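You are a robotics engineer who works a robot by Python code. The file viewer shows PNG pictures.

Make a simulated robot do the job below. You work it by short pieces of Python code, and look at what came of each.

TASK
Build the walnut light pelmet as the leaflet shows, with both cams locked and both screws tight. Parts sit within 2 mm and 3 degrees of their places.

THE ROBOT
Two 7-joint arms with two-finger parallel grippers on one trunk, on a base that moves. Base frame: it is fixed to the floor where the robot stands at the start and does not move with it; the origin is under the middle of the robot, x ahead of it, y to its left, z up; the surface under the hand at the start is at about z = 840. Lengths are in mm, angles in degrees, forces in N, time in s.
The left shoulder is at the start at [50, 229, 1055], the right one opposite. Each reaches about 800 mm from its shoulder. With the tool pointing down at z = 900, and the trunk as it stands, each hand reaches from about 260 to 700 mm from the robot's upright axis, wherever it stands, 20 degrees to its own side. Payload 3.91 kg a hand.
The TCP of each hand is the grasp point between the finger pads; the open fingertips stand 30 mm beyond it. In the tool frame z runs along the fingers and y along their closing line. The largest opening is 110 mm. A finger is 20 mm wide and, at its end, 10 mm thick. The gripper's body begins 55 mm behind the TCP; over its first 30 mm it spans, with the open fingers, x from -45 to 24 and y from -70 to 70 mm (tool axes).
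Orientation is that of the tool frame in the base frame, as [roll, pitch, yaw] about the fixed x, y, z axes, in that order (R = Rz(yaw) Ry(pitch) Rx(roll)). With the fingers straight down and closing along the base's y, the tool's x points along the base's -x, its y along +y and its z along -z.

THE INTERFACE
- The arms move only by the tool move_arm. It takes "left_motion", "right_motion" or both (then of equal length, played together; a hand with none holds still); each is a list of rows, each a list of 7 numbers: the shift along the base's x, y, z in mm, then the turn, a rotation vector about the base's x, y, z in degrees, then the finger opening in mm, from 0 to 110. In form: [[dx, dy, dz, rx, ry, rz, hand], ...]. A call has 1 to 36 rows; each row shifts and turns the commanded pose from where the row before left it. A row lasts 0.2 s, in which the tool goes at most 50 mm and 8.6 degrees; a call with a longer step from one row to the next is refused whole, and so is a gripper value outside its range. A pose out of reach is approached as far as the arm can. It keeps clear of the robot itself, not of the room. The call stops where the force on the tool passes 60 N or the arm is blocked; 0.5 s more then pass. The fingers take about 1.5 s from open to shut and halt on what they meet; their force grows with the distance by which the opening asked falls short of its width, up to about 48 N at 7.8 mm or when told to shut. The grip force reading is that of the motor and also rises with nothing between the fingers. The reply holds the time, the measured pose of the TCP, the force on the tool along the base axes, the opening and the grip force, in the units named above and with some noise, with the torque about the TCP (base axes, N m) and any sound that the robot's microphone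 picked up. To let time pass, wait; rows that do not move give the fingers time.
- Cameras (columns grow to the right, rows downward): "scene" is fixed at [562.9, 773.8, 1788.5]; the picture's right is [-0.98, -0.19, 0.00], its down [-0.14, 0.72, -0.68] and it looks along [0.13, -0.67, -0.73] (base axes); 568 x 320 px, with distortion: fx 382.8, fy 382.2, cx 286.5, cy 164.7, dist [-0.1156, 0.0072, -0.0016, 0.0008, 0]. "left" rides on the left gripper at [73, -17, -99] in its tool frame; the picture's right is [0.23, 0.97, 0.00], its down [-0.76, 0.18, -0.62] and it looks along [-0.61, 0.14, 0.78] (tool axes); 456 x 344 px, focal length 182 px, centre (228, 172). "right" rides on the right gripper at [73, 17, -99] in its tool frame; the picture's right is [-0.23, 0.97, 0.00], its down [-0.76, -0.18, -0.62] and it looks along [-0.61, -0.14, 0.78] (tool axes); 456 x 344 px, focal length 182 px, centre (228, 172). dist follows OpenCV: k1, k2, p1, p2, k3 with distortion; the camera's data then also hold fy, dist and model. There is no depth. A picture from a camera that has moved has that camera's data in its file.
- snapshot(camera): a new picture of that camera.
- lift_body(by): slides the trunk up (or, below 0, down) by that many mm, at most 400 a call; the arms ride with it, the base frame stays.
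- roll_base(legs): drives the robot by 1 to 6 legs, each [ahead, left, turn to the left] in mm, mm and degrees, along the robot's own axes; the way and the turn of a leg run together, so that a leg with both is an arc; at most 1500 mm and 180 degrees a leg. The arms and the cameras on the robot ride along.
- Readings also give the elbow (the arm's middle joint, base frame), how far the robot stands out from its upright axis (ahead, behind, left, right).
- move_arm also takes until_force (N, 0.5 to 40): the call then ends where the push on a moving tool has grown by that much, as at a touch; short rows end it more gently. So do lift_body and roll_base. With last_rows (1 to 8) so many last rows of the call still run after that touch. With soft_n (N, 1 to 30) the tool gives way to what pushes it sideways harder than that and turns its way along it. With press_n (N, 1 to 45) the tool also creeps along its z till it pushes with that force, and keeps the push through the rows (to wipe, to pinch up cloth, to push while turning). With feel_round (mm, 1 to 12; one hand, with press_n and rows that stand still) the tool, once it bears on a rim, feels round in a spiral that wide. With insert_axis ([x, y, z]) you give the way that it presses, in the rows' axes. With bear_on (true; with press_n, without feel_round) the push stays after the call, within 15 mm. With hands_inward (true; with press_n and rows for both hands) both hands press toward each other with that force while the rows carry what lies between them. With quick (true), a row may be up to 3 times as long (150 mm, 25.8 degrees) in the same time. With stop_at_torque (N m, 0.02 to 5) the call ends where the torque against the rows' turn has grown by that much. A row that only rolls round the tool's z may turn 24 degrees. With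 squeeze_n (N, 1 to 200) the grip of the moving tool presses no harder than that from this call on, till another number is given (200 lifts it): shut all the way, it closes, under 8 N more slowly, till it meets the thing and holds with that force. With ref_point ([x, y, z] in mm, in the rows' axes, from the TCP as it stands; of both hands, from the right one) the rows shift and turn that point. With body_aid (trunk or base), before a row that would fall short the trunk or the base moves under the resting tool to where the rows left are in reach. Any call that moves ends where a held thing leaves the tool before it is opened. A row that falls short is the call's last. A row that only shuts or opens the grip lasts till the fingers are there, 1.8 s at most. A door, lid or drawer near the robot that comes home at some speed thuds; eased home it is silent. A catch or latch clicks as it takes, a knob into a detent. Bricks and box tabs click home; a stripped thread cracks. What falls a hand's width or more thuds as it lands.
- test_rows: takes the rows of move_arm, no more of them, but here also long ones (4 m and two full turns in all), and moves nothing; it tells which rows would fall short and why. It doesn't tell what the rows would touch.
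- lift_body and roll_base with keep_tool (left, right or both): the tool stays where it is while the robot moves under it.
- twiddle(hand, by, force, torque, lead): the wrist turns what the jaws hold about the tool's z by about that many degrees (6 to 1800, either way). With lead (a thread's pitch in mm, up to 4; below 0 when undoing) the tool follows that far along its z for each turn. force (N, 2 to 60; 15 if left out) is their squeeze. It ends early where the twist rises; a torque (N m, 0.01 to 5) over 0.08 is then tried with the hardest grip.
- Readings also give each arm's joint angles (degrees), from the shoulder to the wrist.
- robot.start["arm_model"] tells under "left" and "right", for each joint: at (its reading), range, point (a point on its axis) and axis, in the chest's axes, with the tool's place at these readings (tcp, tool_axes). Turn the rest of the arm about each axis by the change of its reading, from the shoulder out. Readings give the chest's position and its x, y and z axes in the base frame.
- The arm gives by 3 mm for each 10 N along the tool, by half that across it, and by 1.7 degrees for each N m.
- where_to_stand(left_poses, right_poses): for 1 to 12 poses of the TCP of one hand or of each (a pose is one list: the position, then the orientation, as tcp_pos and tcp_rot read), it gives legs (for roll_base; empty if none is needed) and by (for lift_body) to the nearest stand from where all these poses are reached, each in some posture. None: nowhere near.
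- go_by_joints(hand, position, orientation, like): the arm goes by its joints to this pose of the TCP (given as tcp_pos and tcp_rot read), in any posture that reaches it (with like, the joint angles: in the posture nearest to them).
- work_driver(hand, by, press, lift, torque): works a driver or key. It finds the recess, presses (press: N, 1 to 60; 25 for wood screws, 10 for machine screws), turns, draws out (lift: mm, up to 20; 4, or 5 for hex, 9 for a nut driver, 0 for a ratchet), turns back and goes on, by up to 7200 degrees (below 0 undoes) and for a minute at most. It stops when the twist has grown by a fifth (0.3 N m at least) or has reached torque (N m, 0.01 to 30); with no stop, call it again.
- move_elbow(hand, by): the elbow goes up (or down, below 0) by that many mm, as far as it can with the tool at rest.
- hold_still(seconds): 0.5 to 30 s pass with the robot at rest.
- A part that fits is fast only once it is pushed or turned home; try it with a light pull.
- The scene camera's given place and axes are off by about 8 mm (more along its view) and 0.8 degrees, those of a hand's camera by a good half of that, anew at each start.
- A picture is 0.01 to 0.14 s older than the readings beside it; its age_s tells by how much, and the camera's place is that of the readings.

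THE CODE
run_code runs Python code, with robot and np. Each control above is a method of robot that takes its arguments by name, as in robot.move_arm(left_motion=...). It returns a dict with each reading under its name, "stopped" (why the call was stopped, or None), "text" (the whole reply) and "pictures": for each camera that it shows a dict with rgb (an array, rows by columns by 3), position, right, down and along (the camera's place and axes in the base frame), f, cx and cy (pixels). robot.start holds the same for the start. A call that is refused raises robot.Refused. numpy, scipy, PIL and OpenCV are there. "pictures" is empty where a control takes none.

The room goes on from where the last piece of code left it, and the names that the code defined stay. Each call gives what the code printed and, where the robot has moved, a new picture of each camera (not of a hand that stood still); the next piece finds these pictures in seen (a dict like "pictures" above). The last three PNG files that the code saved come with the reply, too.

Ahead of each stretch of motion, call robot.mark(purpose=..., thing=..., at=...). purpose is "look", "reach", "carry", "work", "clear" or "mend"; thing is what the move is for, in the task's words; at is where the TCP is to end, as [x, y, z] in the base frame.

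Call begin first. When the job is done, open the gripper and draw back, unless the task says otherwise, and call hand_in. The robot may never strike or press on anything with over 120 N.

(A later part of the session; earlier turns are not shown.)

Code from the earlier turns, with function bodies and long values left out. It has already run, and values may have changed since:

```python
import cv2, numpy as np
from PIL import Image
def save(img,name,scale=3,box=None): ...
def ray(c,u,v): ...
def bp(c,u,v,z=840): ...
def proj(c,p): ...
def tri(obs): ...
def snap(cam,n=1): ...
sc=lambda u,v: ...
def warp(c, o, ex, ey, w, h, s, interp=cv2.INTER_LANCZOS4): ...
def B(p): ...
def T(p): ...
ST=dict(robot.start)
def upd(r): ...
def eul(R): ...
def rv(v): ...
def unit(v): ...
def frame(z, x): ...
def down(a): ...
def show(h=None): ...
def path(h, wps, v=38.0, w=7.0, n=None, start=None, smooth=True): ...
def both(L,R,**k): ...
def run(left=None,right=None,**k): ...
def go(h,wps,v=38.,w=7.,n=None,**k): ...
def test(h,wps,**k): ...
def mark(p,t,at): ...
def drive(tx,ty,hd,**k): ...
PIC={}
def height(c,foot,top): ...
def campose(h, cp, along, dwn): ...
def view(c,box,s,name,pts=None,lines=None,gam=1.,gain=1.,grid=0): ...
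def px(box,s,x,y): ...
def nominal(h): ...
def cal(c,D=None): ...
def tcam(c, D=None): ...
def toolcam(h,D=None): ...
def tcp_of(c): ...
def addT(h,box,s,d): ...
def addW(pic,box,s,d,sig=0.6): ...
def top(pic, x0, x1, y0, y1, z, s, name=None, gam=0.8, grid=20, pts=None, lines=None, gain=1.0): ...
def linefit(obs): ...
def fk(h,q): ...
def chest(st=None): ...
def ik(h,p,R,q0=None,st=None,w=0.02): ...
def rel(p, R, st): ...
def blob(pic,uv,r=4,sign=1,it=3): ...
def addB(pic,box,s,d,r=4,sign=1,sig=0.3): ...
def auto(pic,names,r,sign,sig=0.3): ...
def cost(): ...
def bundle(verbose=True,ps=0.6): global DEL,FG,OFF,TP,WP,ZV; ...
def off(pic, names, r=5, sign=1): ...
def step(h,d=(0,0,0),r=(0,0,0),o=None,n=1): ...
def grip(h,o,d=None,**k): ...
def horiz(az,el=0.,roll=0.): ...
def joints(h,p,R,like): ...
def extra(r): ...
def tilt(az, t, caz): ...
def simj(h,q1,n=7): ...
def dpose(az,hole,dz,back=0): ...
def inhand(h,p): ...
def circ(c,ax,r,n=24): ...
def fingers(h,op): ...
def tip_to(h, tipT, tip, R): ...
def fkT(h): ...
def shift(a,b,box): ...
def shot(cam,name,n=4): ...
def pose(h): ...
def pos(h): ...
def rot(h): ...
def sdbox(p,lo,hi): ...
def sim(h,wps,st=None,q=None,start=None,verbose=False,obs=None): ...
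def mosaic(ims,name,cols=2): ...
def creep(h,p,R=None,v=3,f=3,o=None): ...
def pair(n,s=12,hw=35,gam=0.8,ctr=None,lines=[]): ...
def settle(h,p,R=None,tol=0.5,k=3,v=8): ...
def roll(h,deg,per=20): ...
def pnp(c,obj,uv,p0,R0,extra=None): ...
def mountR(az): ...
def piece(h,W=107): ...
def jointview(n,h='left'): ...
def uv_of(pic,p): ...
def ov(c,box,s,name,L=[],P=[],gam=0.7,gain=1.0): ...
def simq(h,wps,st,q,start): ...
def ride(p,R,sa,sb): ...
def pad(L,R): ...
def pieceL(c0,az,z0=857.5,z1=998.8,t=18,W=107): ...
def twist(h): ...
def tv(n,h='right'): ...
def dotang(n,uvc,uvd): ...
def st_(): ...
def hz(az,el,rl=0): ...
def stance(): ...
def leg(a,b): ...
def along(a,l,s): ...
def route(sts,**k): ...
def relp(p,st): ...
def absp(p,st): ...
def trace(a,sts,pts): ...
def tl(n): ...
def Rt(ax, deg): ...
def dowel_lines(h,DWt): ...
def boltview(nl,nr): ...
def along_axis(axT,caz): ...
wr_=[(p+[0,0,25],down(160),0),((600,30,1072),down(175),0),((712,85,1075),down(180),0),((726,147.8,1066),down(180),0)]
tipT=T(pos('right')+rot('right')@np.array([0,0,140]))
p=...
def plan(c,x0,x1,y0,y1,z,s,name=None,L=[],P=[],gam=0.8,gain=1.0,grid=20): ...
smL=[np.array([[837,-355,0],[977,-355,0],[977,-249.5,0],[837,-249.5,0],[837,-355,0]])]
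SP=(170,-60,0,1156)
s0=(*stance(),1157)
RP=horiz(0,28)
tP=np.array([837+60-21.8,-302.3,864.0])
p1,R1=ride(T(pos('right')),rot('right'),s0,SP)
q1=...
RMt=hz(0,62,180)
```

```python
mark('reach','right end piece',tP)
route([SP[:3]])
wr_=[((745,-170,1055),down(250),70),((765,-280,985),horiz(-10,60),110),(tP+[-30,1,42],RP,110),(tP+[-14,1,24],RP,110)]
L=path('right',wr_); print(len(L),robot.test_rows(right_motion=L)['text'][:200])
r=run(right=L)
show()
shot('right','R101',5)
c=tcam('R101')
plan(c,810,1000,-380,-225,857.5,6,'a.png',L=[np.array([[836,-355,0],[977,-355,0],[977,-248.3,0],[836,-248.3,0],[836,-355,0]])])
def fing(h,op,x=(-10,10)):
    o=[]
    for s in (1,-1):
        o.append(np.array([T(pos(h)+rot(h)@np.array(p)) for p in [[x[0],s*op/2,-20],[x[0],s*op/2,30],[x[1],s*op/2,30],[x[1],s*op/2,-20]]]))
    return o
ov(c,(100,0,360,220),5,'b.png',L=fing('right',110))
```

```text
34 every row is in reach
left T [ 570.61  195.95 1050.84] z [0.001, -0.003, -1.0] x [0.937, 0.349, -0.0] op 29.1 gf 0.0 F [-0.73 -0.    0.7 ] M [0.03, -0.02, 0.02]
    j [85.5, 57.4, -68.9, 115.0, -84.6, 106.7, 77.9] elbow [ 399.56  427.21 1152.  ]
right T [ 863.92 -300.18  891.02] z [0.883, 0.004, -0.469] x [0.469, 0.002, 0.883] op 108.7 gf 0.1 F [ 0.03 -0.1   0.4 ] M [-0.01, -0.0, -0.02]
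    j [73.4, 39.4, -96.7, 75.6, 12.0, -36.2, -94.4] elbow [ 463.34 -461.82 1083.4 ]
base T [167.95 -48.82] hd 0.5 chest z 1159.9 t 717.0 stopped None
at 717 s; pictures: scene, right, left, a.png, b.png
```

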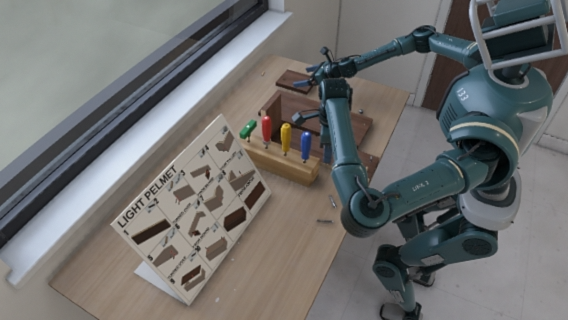

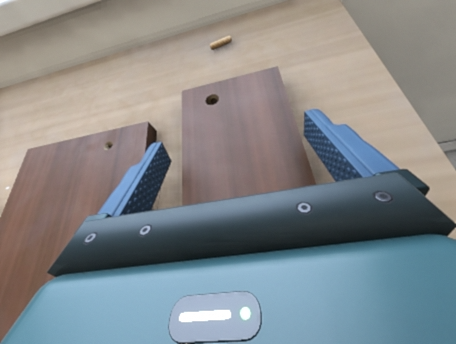

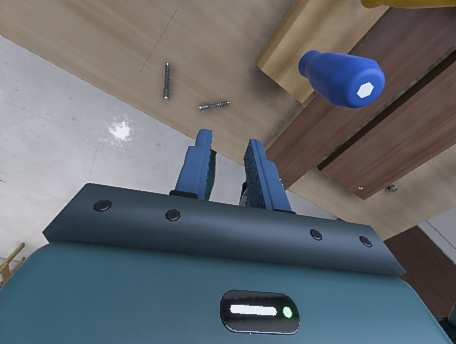

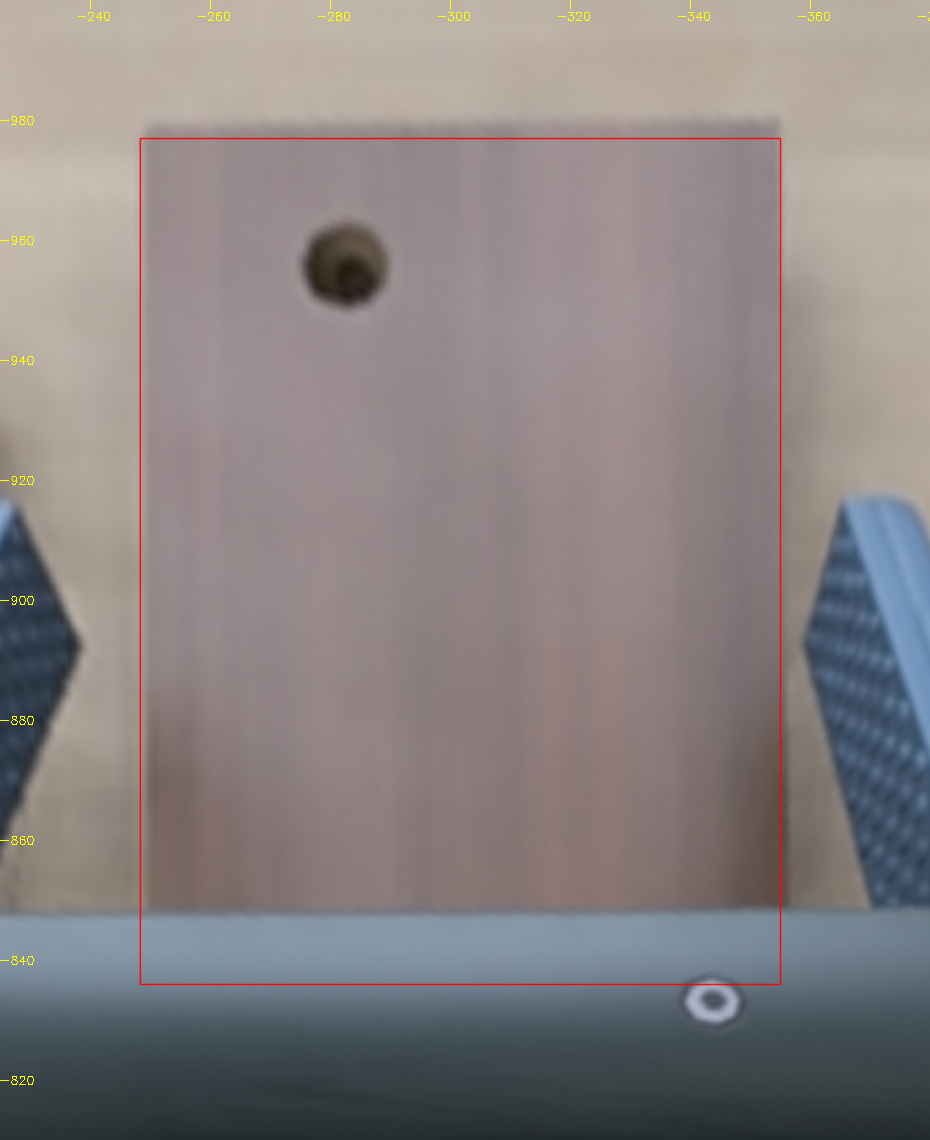

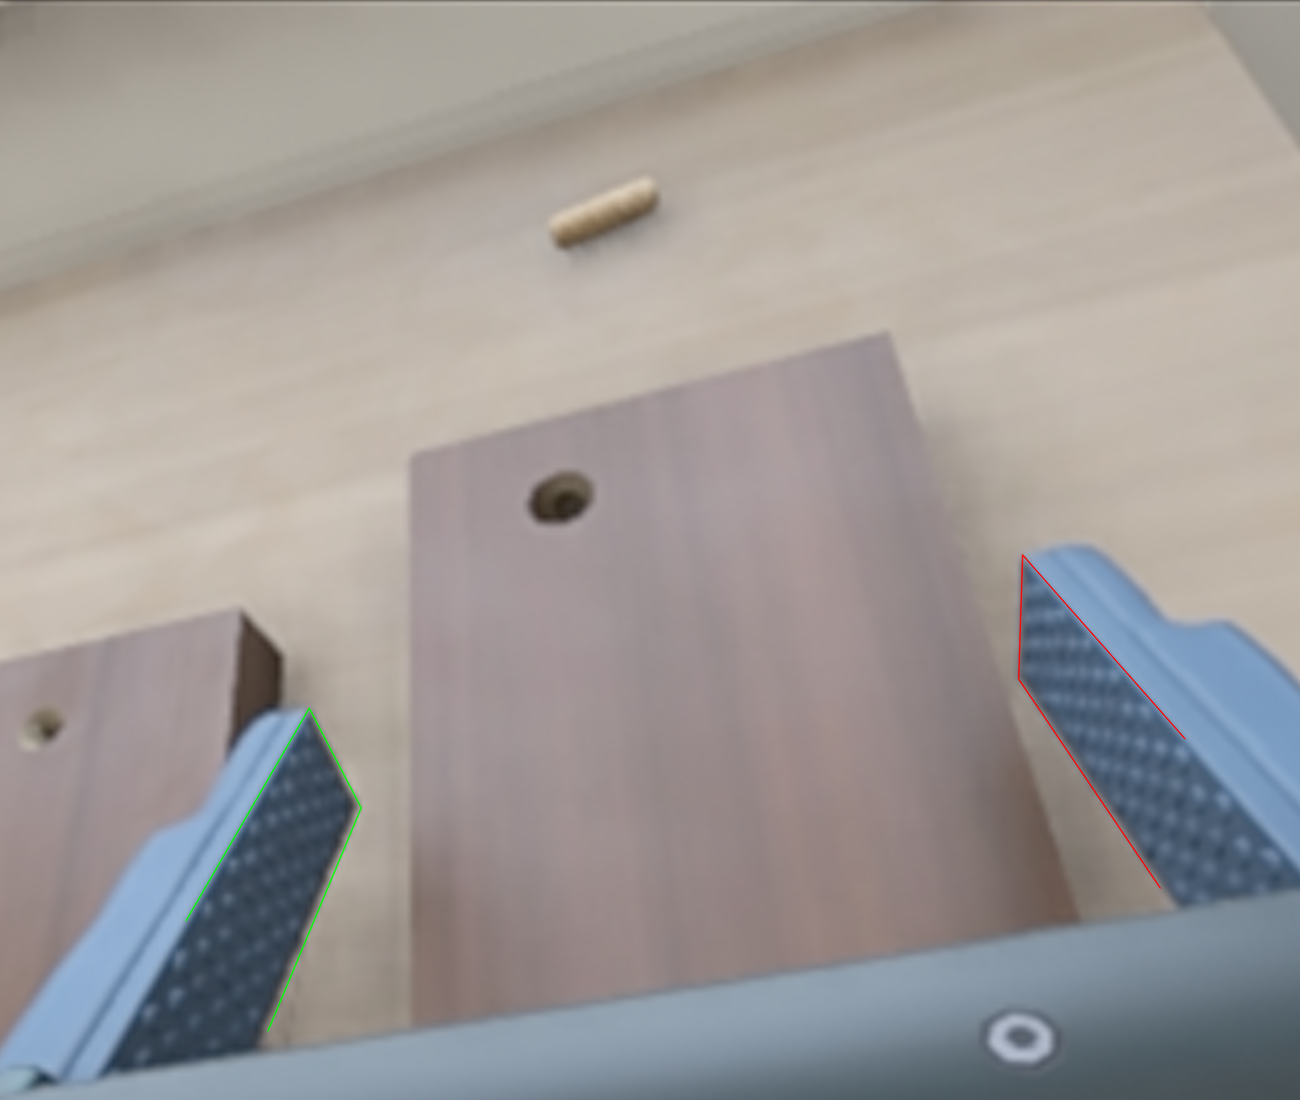

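```python
d3a=bp(c,*px((100,0,360,220),5,556,233),843.6); d3b=bp(c,*px((100,0,360,220),5,653,192),843.6); print(d3a,d3b,np.linalg.norm(d3a-d3b))
print('top board corner',bp(c,*px((100,0,360,220),5,240,609),857.5),'hole',bp(c,*px((100,0,360,220),5,42,728),857.5))
RP=horiz(0.45,28); tP=np.array([876.5,-302.8,864.5])
go('right',[(tP+[-8,0,18.5],RP,110)],v=5)
shot('right','R102',4)
c=tcam('R102'); print(T(pos('right')),ST['right_opening'])
plan(c,840,1000,-380,-225,857.5,6,'a.png',L=[np.array([[836,-355,0],[977,-355,0],[977,-248.3,0],[836,-248.3,0],[836,-355,0]])],P=[T(pos('right')+rot('right')@np.array([-10,s*55,30])) for s in (1,-1)])
```

```text
[1063.76 -284.36  843.6 ] [1069.4  -311.71  843.6 ] 27.932886424430578
top board corner [ 945.82 -210.07  857.5 ] hole [ 925.76 -165.27  857.5 ]
[ 866.68 -302.99  881.78] 108.7
at 718 s; pictures: scene, right, a.png
```

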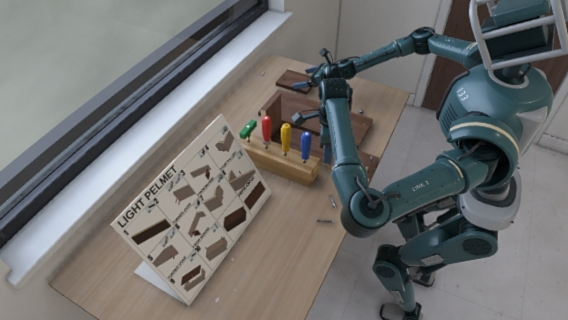

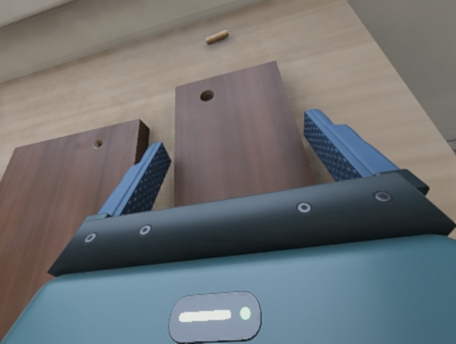

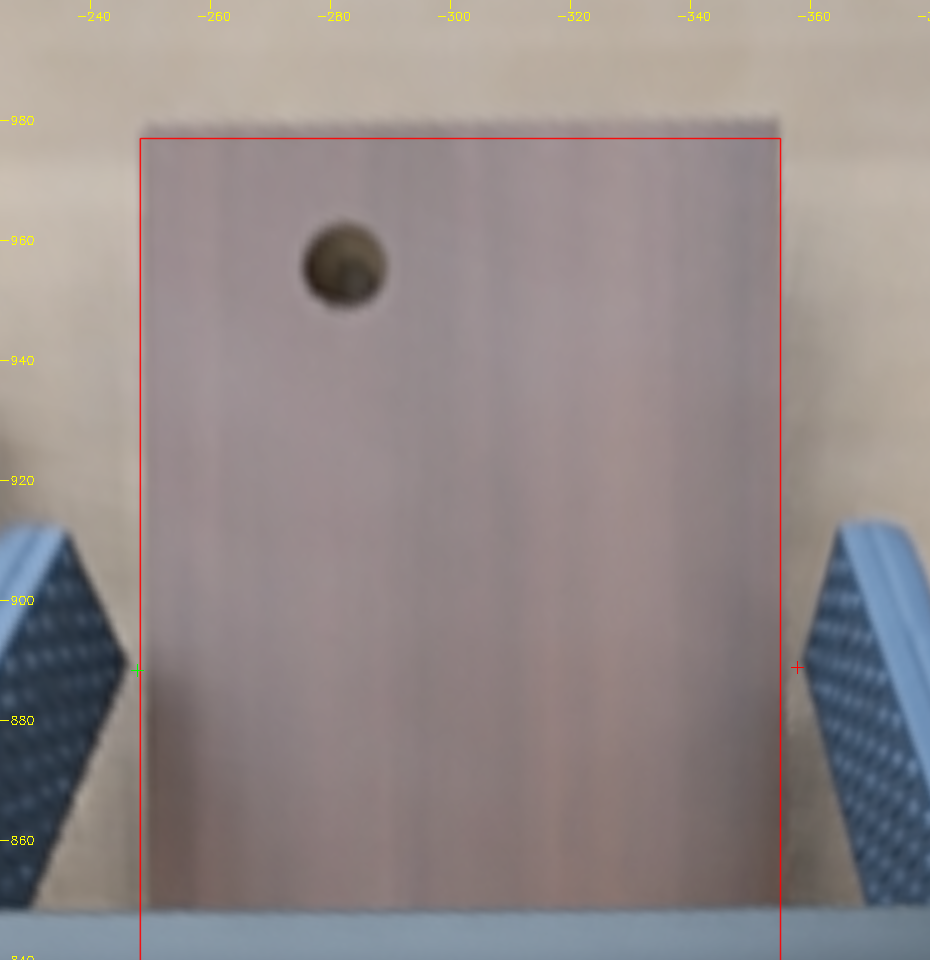

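```python
p=T(pos('right'))
r=go('right',[((p[0]+4,p[1],874),RP,110),((p[0]+9,p[1],864.8),RP,110)],v=3,until_force=4)
show('right')
if T(pos('right'))[2]<868:
    grip('right',0,squeeze_n=200); show('right')
    shot('right','R103',4)
    gP=T(pos('right')).copy(); gR=rot('right').copy()
    mark('carry','right end piece',(467,28,990))
    go('right',[(gP+[0,0,25],gR,0),((830,-300,950),horiz(0,35),0),((760,-290,1010),horiz(0,52),0)],v=26)
    show('right')
    shot('right','R104',5)
    a=ov(tv('R103'),(130,20,330,200),4.5,None); b=ov(tv('R104'),(130,20,330,200),4.5,None)
    Image.fromarray(np.hstack([a,b])).save('a.png')
```

```text
right T [ 874.77 -303.61  864.58] z [0.883, 0.004, -0.47] x [0.47, 0.001, 0.883] op 108.7 gf 0.1 F [ 0.56  0.58 -0.6 ] M [0.01, -0.02, 0.01]
    j [70.4, 36.1, -96.1, 68.2, 9.0, -32.0, -92.7] elbow [ 468.79 -445.53 1070.6 ]
base T [167.95 -48.82] hd 0.5 chest z 1159.9 t 720.4 stopped None
right T [ 874.67 -303.41  864.67] z [0.883, 0.004, -0.47] x [0.47, 0.001, 0.883] op 106.6 gf 47.8 F [-0.19 -0.06  0.6 ] M [-0.02, -0.05, 0.01]
    j [70.4, 36.1, -96.1, 68.2, 9.1, -32.0, -92.7] elbow [ 468.79 -445.53 1070.6 ]
base T [167.95 -48.82] hd 0.5 chest z 1159.9 t 721.3 stopped None
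right T [ 758.07 -289.82 1009.17] z [0.613, 0.006, -0.79] x [0.79, 0.002, 0.613] op 106.6 gf 47.6 F [ 0.21 -0.36 -1.4 ] M [0.0, 0.06, 0.04]
    j [99.7, 50.3, -101.8, 100.6, 63.4, -61.9, -120.7] elbow [ 433.98 -504.99 1186.2 ]
base T [167.95 -48.82] hd 0.5 chest z 1153.6 t 723.7 stopped None
at 724 s; pictures: scene, right, a.png
```

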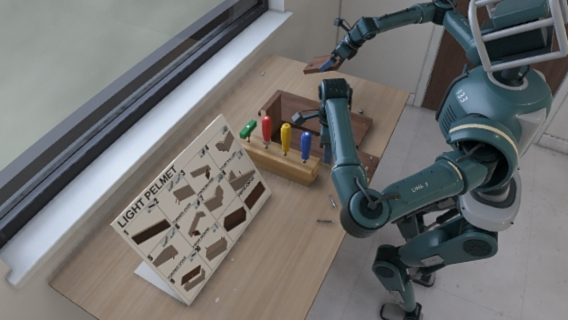

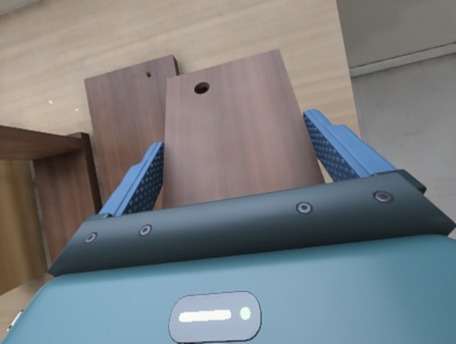

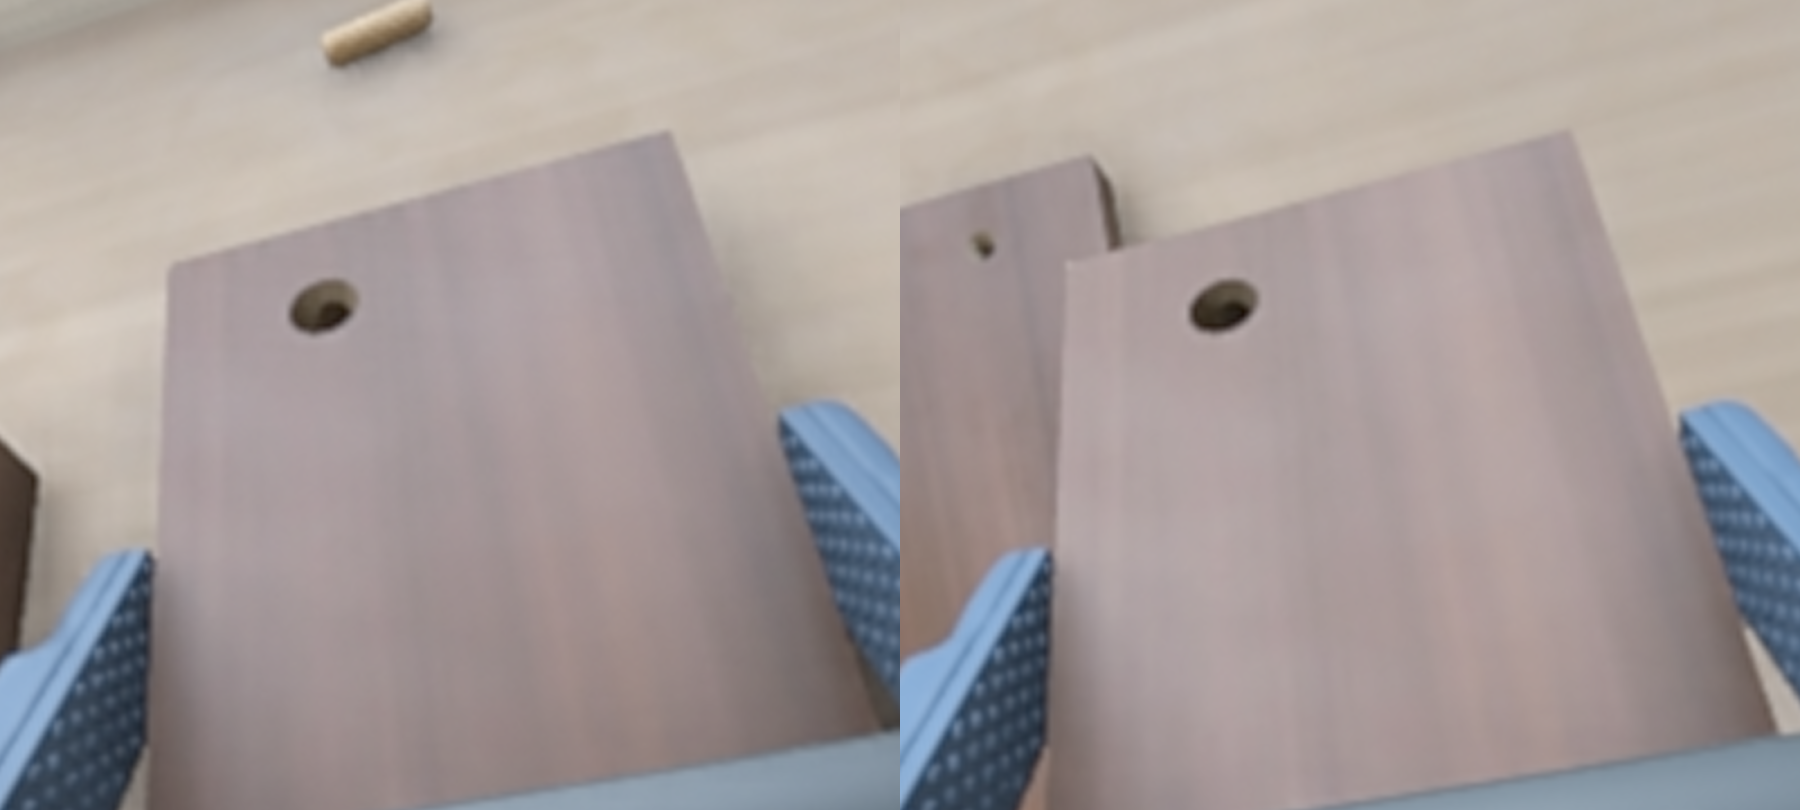

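```python
c=tcam('R103'); bx_=(130,20,330,200)
cBL=bp(c,*px(bx_,4.5,169,265),857.5); cTR=bp(c,*px(bx_,4.5,671,129),857.5); cH=bp(c,*px(bx_,4.5,324.5,306),857.5)
print(cBL,cTR,cH,np.linalg.norm(cBL-cTR))
tdir=unit(cTR-cBL); odir=np.array([0,0,1.]); fdir=np.cross(odir,tdir); print(tdir,fdir,'hole from bottom',(cH-cBL)@tdir,'from front',(cBL-cH)@fdir)
Rg_=c['R'] if 'R' in c else None
gPt=PIC['R103']['tcp']; gRt=PIC['R103']['R']
org=cBL+tdir*((cH-cBL)@tdir)-odir*9       # mouth of the bolt hole
PORG=gRt.T@(org-gPt); PAX=gRt.T@np.column_stack([fdir,tdir,odir])   # tool frame
print(PORG,PAX)
def RT_(R): return np.column_stack([T(R[:,i]) for i in range(3)])
def RB_(R): return np.column_stack([B(R[:,i]) for i in range(3)])
def mount2(az,bolt):
    a=np.radians(az); W_=np.column_stack([[0,0,-1.],[-np.sin(a),np.cos(a),0],[-np.cos(a),-np.sin(a),0]])
    Rt_=W_@PAX.T; return np.array(bolt,float)-Rt_@PORG, RB_(Rt_)
tM,RM2=mount2(0,(483.3,5,857.5)); print(tM,np.round(RT_(RM2),3))
SM=(30,90,-10,1154); s0=(*stance(),1154)
p2,R2=ride(T(pos('right')),rot('right'),s0,SM); pl2,Rl2=ride(T(pos('left')),rot('left'),s0,SM); print(p2,pl2)
wr_=[((520,-150,1060),down(-80),0),(tM+[0,-25,70],hz(0,68,180),0),(tM+[0,0,42],RM2,0)]
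sim('right',wr_,st=SM,q=np.array(ST['right_joint angles']),start=(B(p2),R2,0))
RWL=tilt(-95,32,85)
wl_=[((485,215,985),tilt(-95,16,50),60),((492,160,928),RWL,80)]
sim('left',wl_,st=SM,q=np.array(ST['left_joint angles']),start=(B(pl2),Rl2,30))
```

```text
[ 978.14 -249.59  857.5 ] [ 978.92 -355.78  857.5 ] [ 954.92 -283.54  857.5 ] 106.19317171378947
[ 0.01 -1.    0.  ] [ 1.    0.01 -0.  ] hole from bottom 33.78266517660657 from front 23.469349816075404
[ 34.51 -19.6   99.23] [[ 0.47  0.    0.88]
 [-0.    1.   -0.  ]
 [ 0.88  0.   -0.47]]
[467.13  24.28 961.36] [[-0.88  0.    0.47]
 [ 0.    1.    0.  ]
 [-0.47  0.   -0.88]]
[ 566.31 -254.5  1009.17] [ 470.57  257.25 1050.75]
right end q [101.97  17.3  -98.65 111.08  70.59 -78.53  87.43] el [ 318.17 -267.8  1213.65] err 0 near: {}
left end q [ 64.54  54.33 -69.98 108.23 -85.35  67.24 142.63] el [ 338.01  512.81 1075.91] err 0 near: {}
at 724 s; pictures: none, as the robot has not moved
```

```python
mark('carry','right end piece',tM)
route([SM[:3]])
L=path('left',wl_,v=18); R=path('right',wr_,w=7.5); L,R=pad(L,R); print(len(L))
print(robot.test_rows(left_motion=L,right_motion=R)['text'][:200])
r=run(left=L,right=R)
show()
shot('left','L105',5); shot('right','R105',5)
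def piece2():
    Rr=RT_(rot('right')); p=T(pos('right')); o=p+Rr@PORG; A=Rr@PAX; f,t,n=A[:,0],A[:,1],A[:,2]
    rect=np.array([o+t*a+n*b for a,b in [(-33.8,9),(72.6,9),(72.6,-9),(-33.8,-9),(-33.8,9)]])
    return o,A,[rect,circ(o,f,4),circ(o+t*44,f,4),np.array([rect[1],rect[1]-f*141]),np.array([rect[2],rect[2]-f*141])]
o,A,Lp=piece2(); print(o,A)
bT=np.array([483.3,5,857.5]); dT=np.array([483.5,49,857.5])
Lf=[np.array([bT,bT+[0,0,27.5]]),np.array([dT,dT+[0,0,18]])]
ov(tcam('L105'),(150,40,310,170),9,'a.png',L=Lp+Lf)
ov(tcam('R105'),(140,10,320,130),8,'b.png',L=Lp+Lf)
```

```text
27
every row is in reach
left T [491.47 161.42 927.45] z [-0.051, -0.522, -0.851] x [0.078, 0.848, -0.524] op 80.1 gf 0.2 F [-0.38 -0.84 -0.3 ] M [0.02, 0.03, -0.02]
    j [66.5, 55.3, -73.0, 108.7, -84.2, 65.9, 141.7] elbow [ 339.67  512.64 1086.3 ]
right T [ 465.95   25.92 1002.15] z [0.472, 0.009, -0.882] x [-0.882, 0.008, -0.472] op 106.6 gf 48.0 F [ 0.01  0.32 -2.1 ] M [-0.01, 0.03, 0.01]
    j [101.7, 16.9, -98.9, 111.5, 70.0, -78.4, 88.8] elbow [ 323.44 -266.64 1216.3 ]
base T [33.92 86.39] hd -9.8 chest z 1157.2 t 731.6 stopped None
[482.29   7.45 898.16] [[ 0.    0.   -1.  ]
 [ 0.01  1.    0.  ]
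 [-1.    0.01 -0.  ]]
at 732 s; pictures: scene, right, left, a.png, b.png
```

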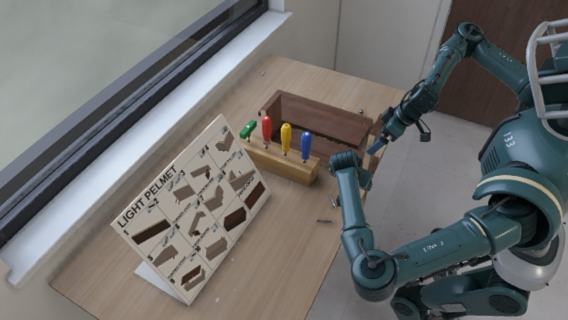

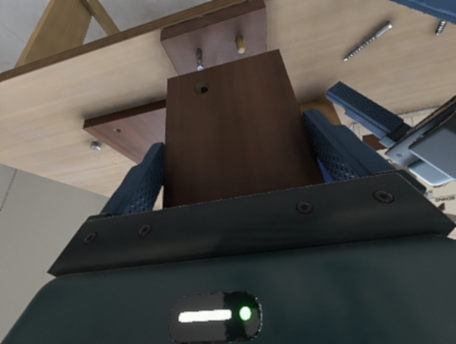

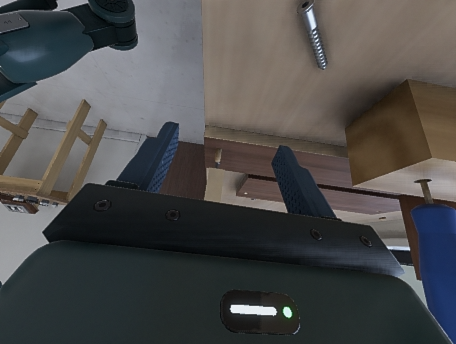

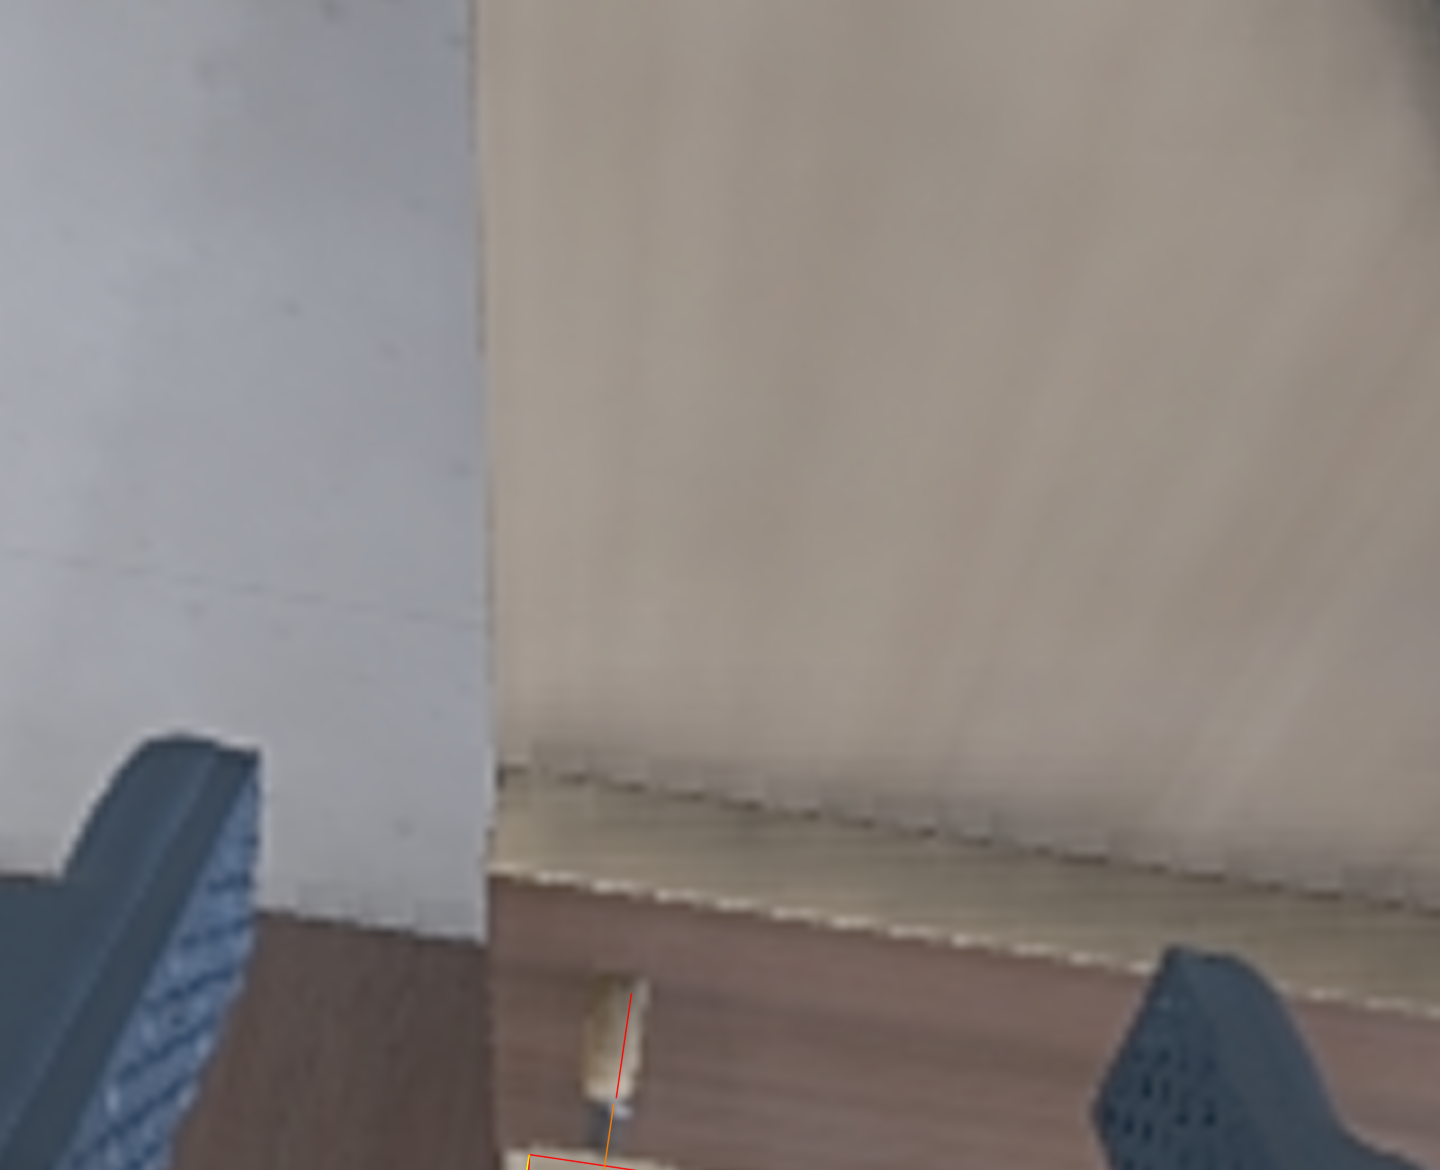

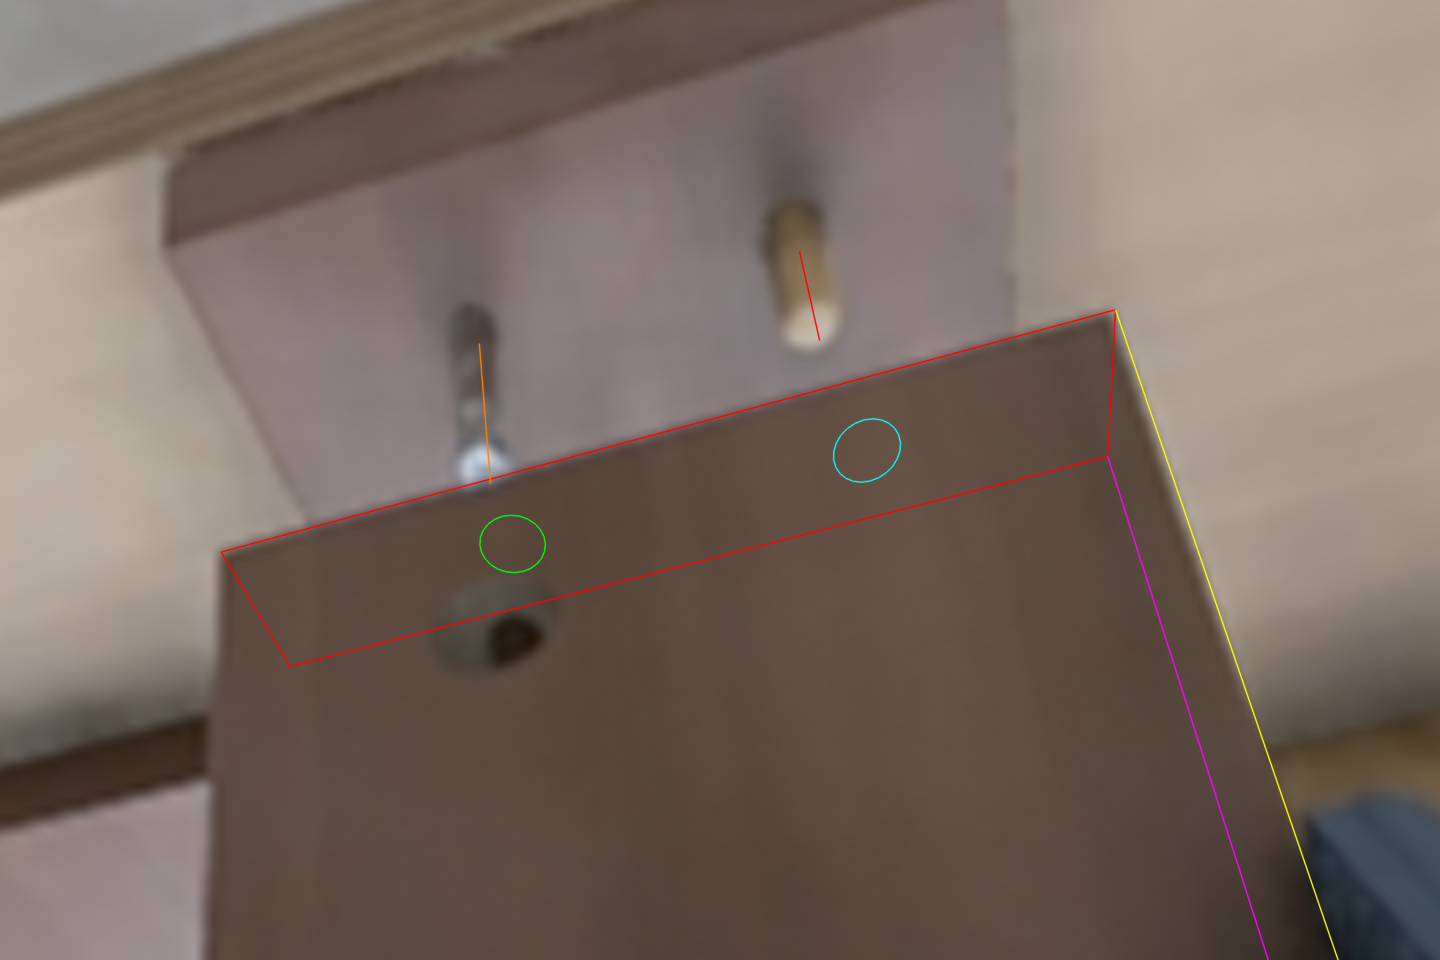

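```python
c=tcam('R105'); bq=(140,10,320,130)
bh_=bp(c,*px(bq,8,484,467),885); dt_=bp(c,*px(bq,8,809,325),875.5); bb_=bp(c,*px(bq,8,473,328),857.5); db_=bp(c,*px(bq,8,795,234),857.5)
k1=bp(c,*px(bq,8,167,246),857.5); k2=bp(c,*px(bq,8,955,2),857.5); k3=bp(c,*px(bq,8,308,520),857.5); k4=bp(c,*px(bq,8,1010,20),857.5); k5=bp(c,*px(bq,8,1015,330),857.5)
print(bh_,bb_,dt_,db_); print(k1,k2,k3,k4,k5)
print('end edge az',np.degrees(np.arctan2(-(k2-k1)[0],(k2-k1)[1])), 'piece', o, o+A[:,1]*44, np.degrees(np.arctan2(-A[0,1],A[1,1])))
ov(tcam('L105'),(195,130,250,205),18,'a.png',L=Lp+[np.array([bb_,bh_]),np.array([db_,dt_])],gam=0.6)
```

```text
[481.01   5.01 885.  ] [481.19   4.95 857.5 ] [481.29  48.02 875.5 ] [481.3   48.79 857.5 ]
[461.35 -27.85 857.5 ] [461.59  70.52 857.5 ] [501.01 -28.25 857.5 ] [465.02  76.79 857.5 ] [502.11  76.95 857.5 ]
end edge az -0.14310272502148458 piece [482.29   7.45 898.16] [482.37  51.45 898.52] -0.10243811254070412
at 732 s; pictures: a.png
```

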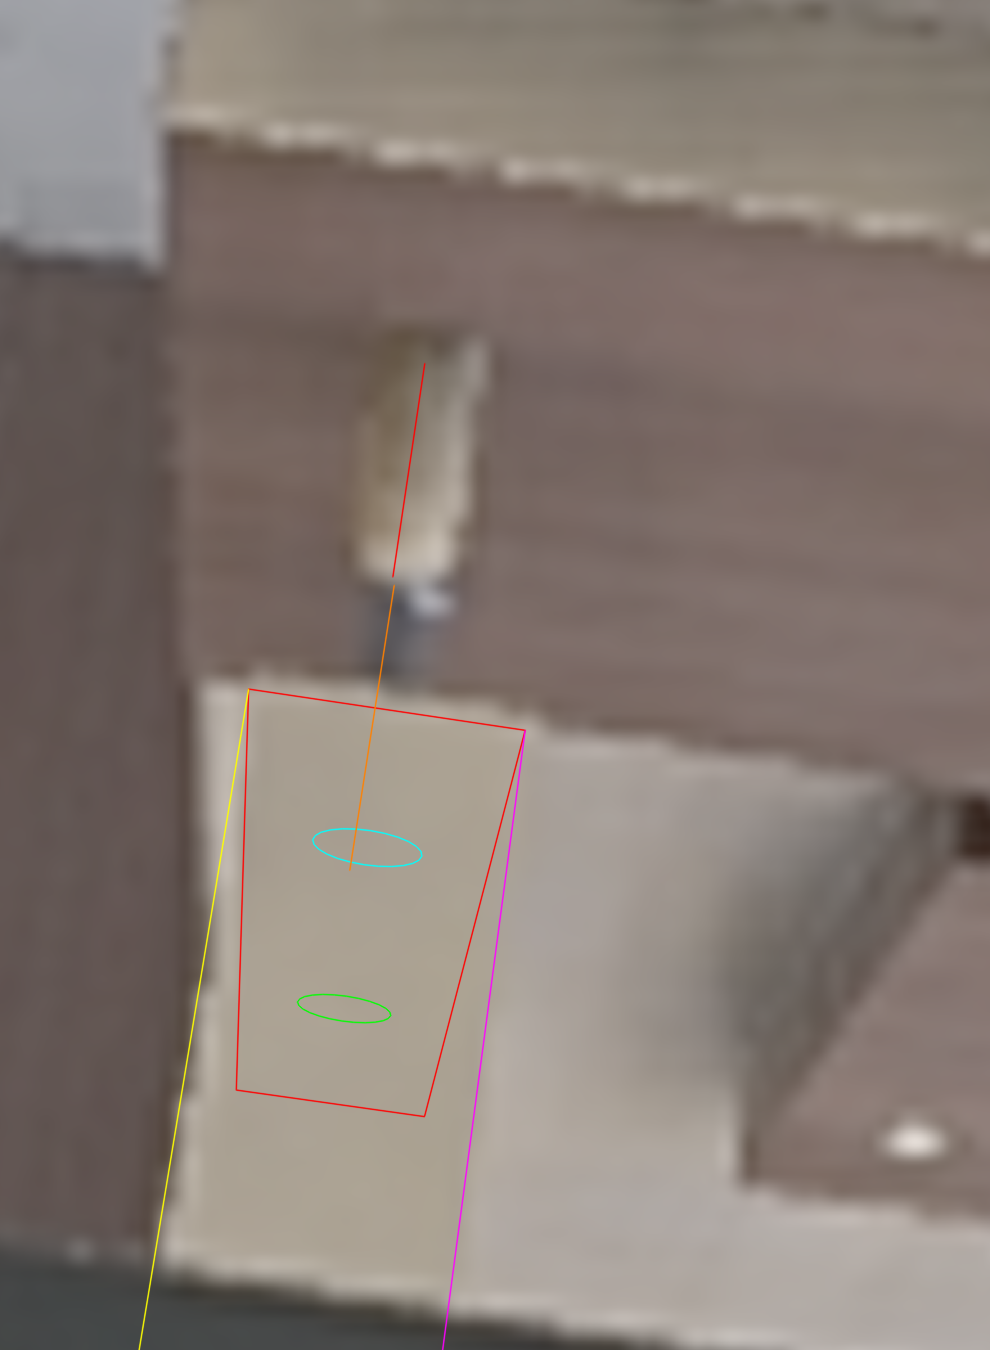

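```python
tM,RM2=mount2(-0.1,(482.2,4.7,857.5))
go('right',[(tM+[0,0,30],RM2,0)],v=4)
r=run(right=[[0,0,0,0,0,0,0]]*1)
o,A,Lp=piece2(); print(o,np.round(A,3))
shot('left','L106',5); shot('right','R106',5)
bT=np.array([482.3,4.6,857.5]); dT=np.array([482.3,48.5,857.5])
Lf=[np.array([bT,bT+[0,0,27.5]]),np.array([dT,dT+[0,0,18]])]
ov(tcam('L106'),(195,130,250,205),14,'a.png',L=Lp+Lf,gam=0.6)
ov(tcam('R106'),(140,10,320,130),8,'b.png',L=Lp[:3]+Lf)
```

```text
[483.44   2.78 888.91] [[-0.01 -0.   -1.  ]
 [-0.01  1.   -0.  ]
 [-1.   -0.01  0.01]]
at 733 s; pictures: scene, right, a.png, b.png
```

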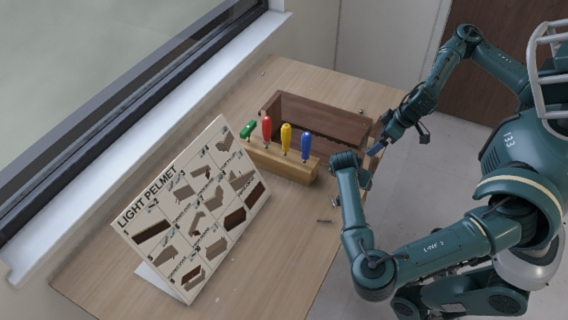

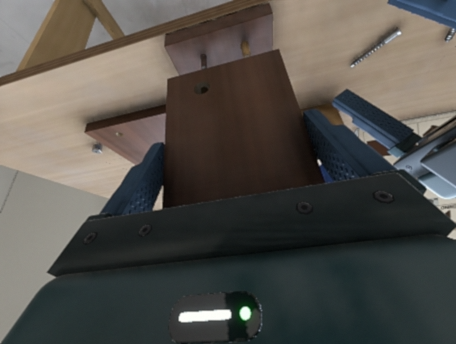

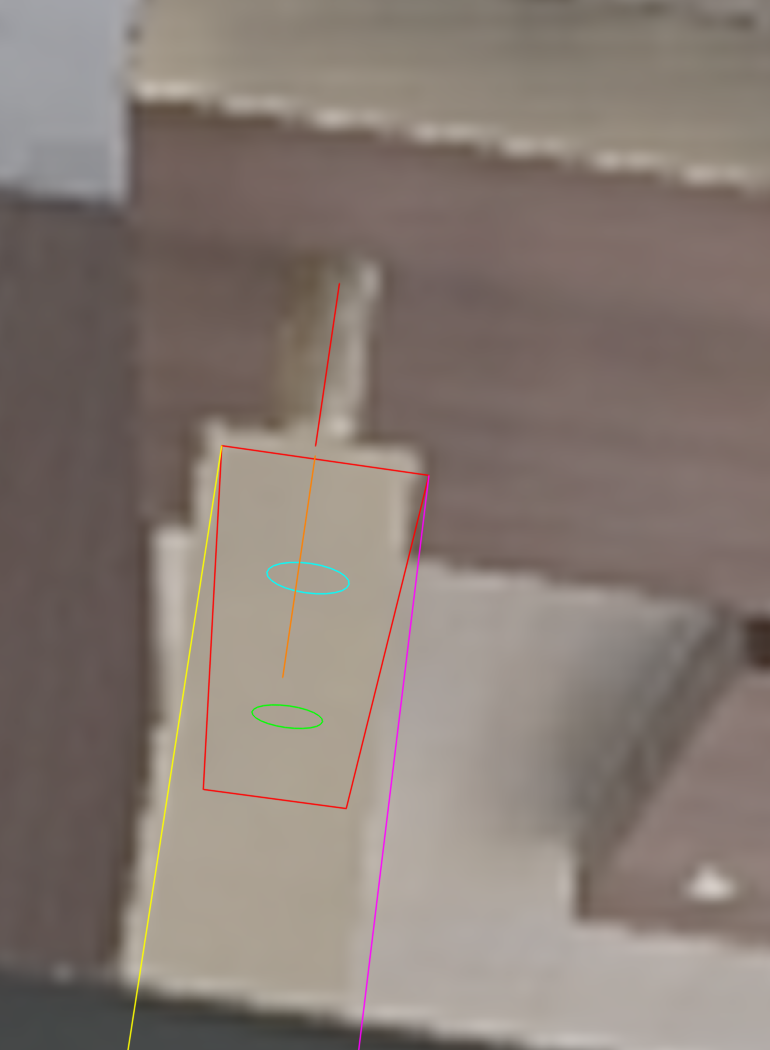

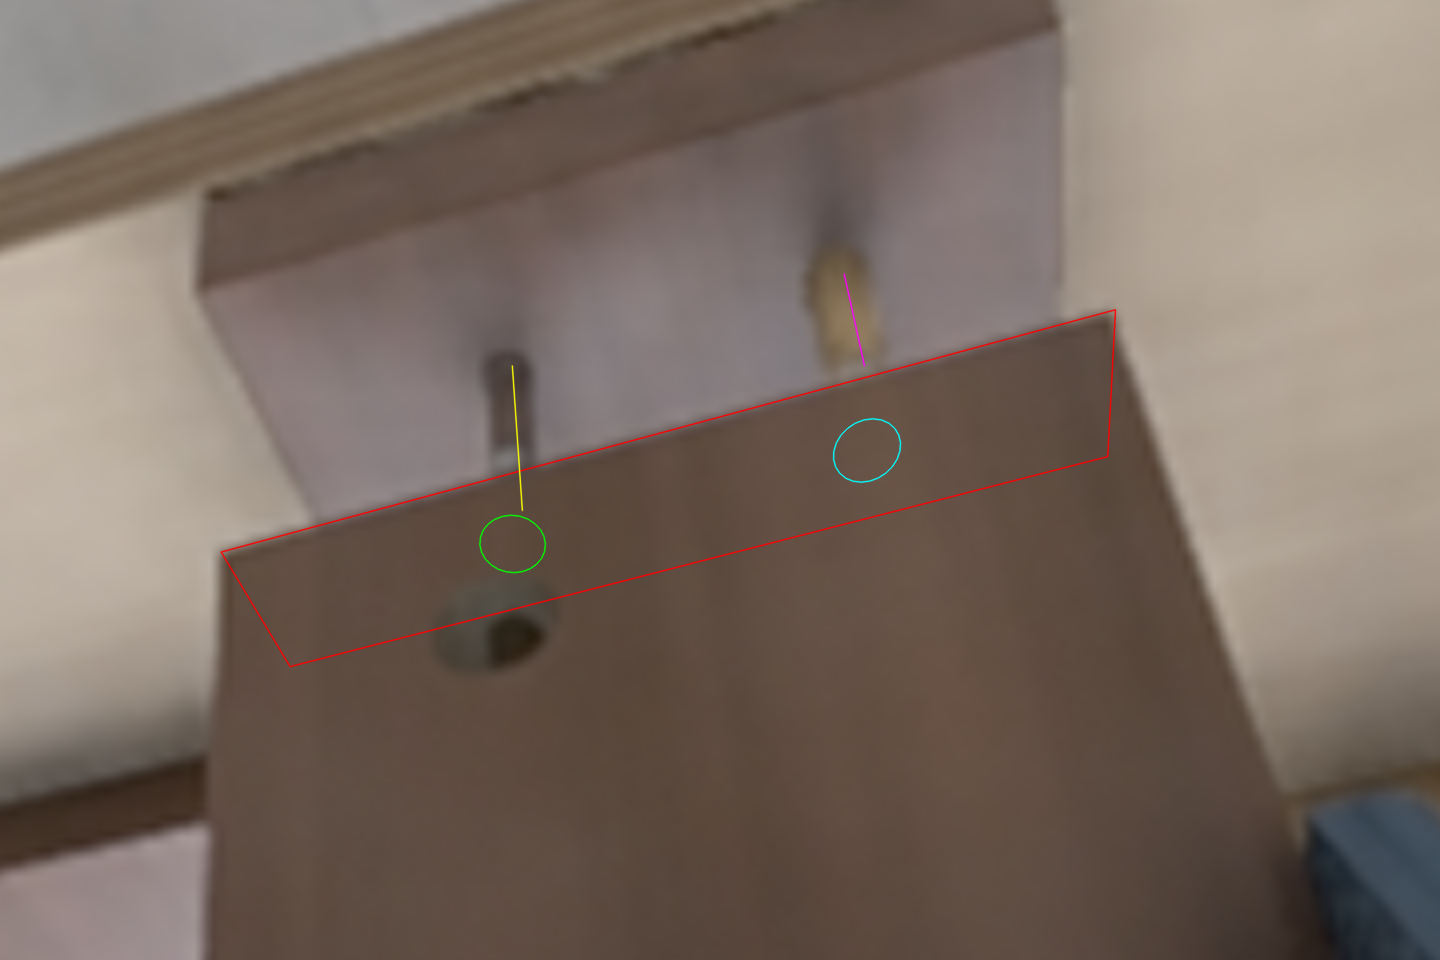

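```python
mark('work','right end piece',tM)
z0=T(pos('right'))[2]
r=run(right=[[*B(np.array([0.5,1.0,-0.5])),0,0,0,0]]+[[0,0,-2,0,0,0,0]]*15,until_force=8)
show('right'); o,A,Lp=piece2(); print('gap',o[2]-857.5,o)
shot('left','L107',5); shot('right','R107',5)
ov(tcam('L107'),(195,120,250,205),12,'a.png',L=Lp+Lf,gam=0.6)
ov(tcam('R107'),(140,10,320,130),8,'b.png',L=Lp[:3]+Lf)
```

```text
STOP stopped in row 13 (right hand): the force on the tool changed by as much as was asked; the commanded pose now lies on the row's line, as far along as the tool got
right T [467.25  24.37 973.6 ] z [0.466, 0.003, -0.885] x [-0.885, -0.005, -0.466] op 106.6 gf 47.6 F [ 0.19  0.06 -0.8 ] M [0.17, -0.11, 0.23]
    j [98.6, 16.6, -101.2, 111.4, 66.2, -77.2, 89.5] elbow [ 328.42 -268.72 1198.7 ]
base T [34.01 86.42] hd -9.8 chest z 1157.0 t 736.4 stopped stopped in row 13 (right hand): the force on the tool changed by as much as was asked; the commanded pose now lies on the row's line, as far along as the tool got
gap 12.220435307715888 [483.09   4.92 869.72]
at 736 s; pictures: scene, right, a.png, b.png
```

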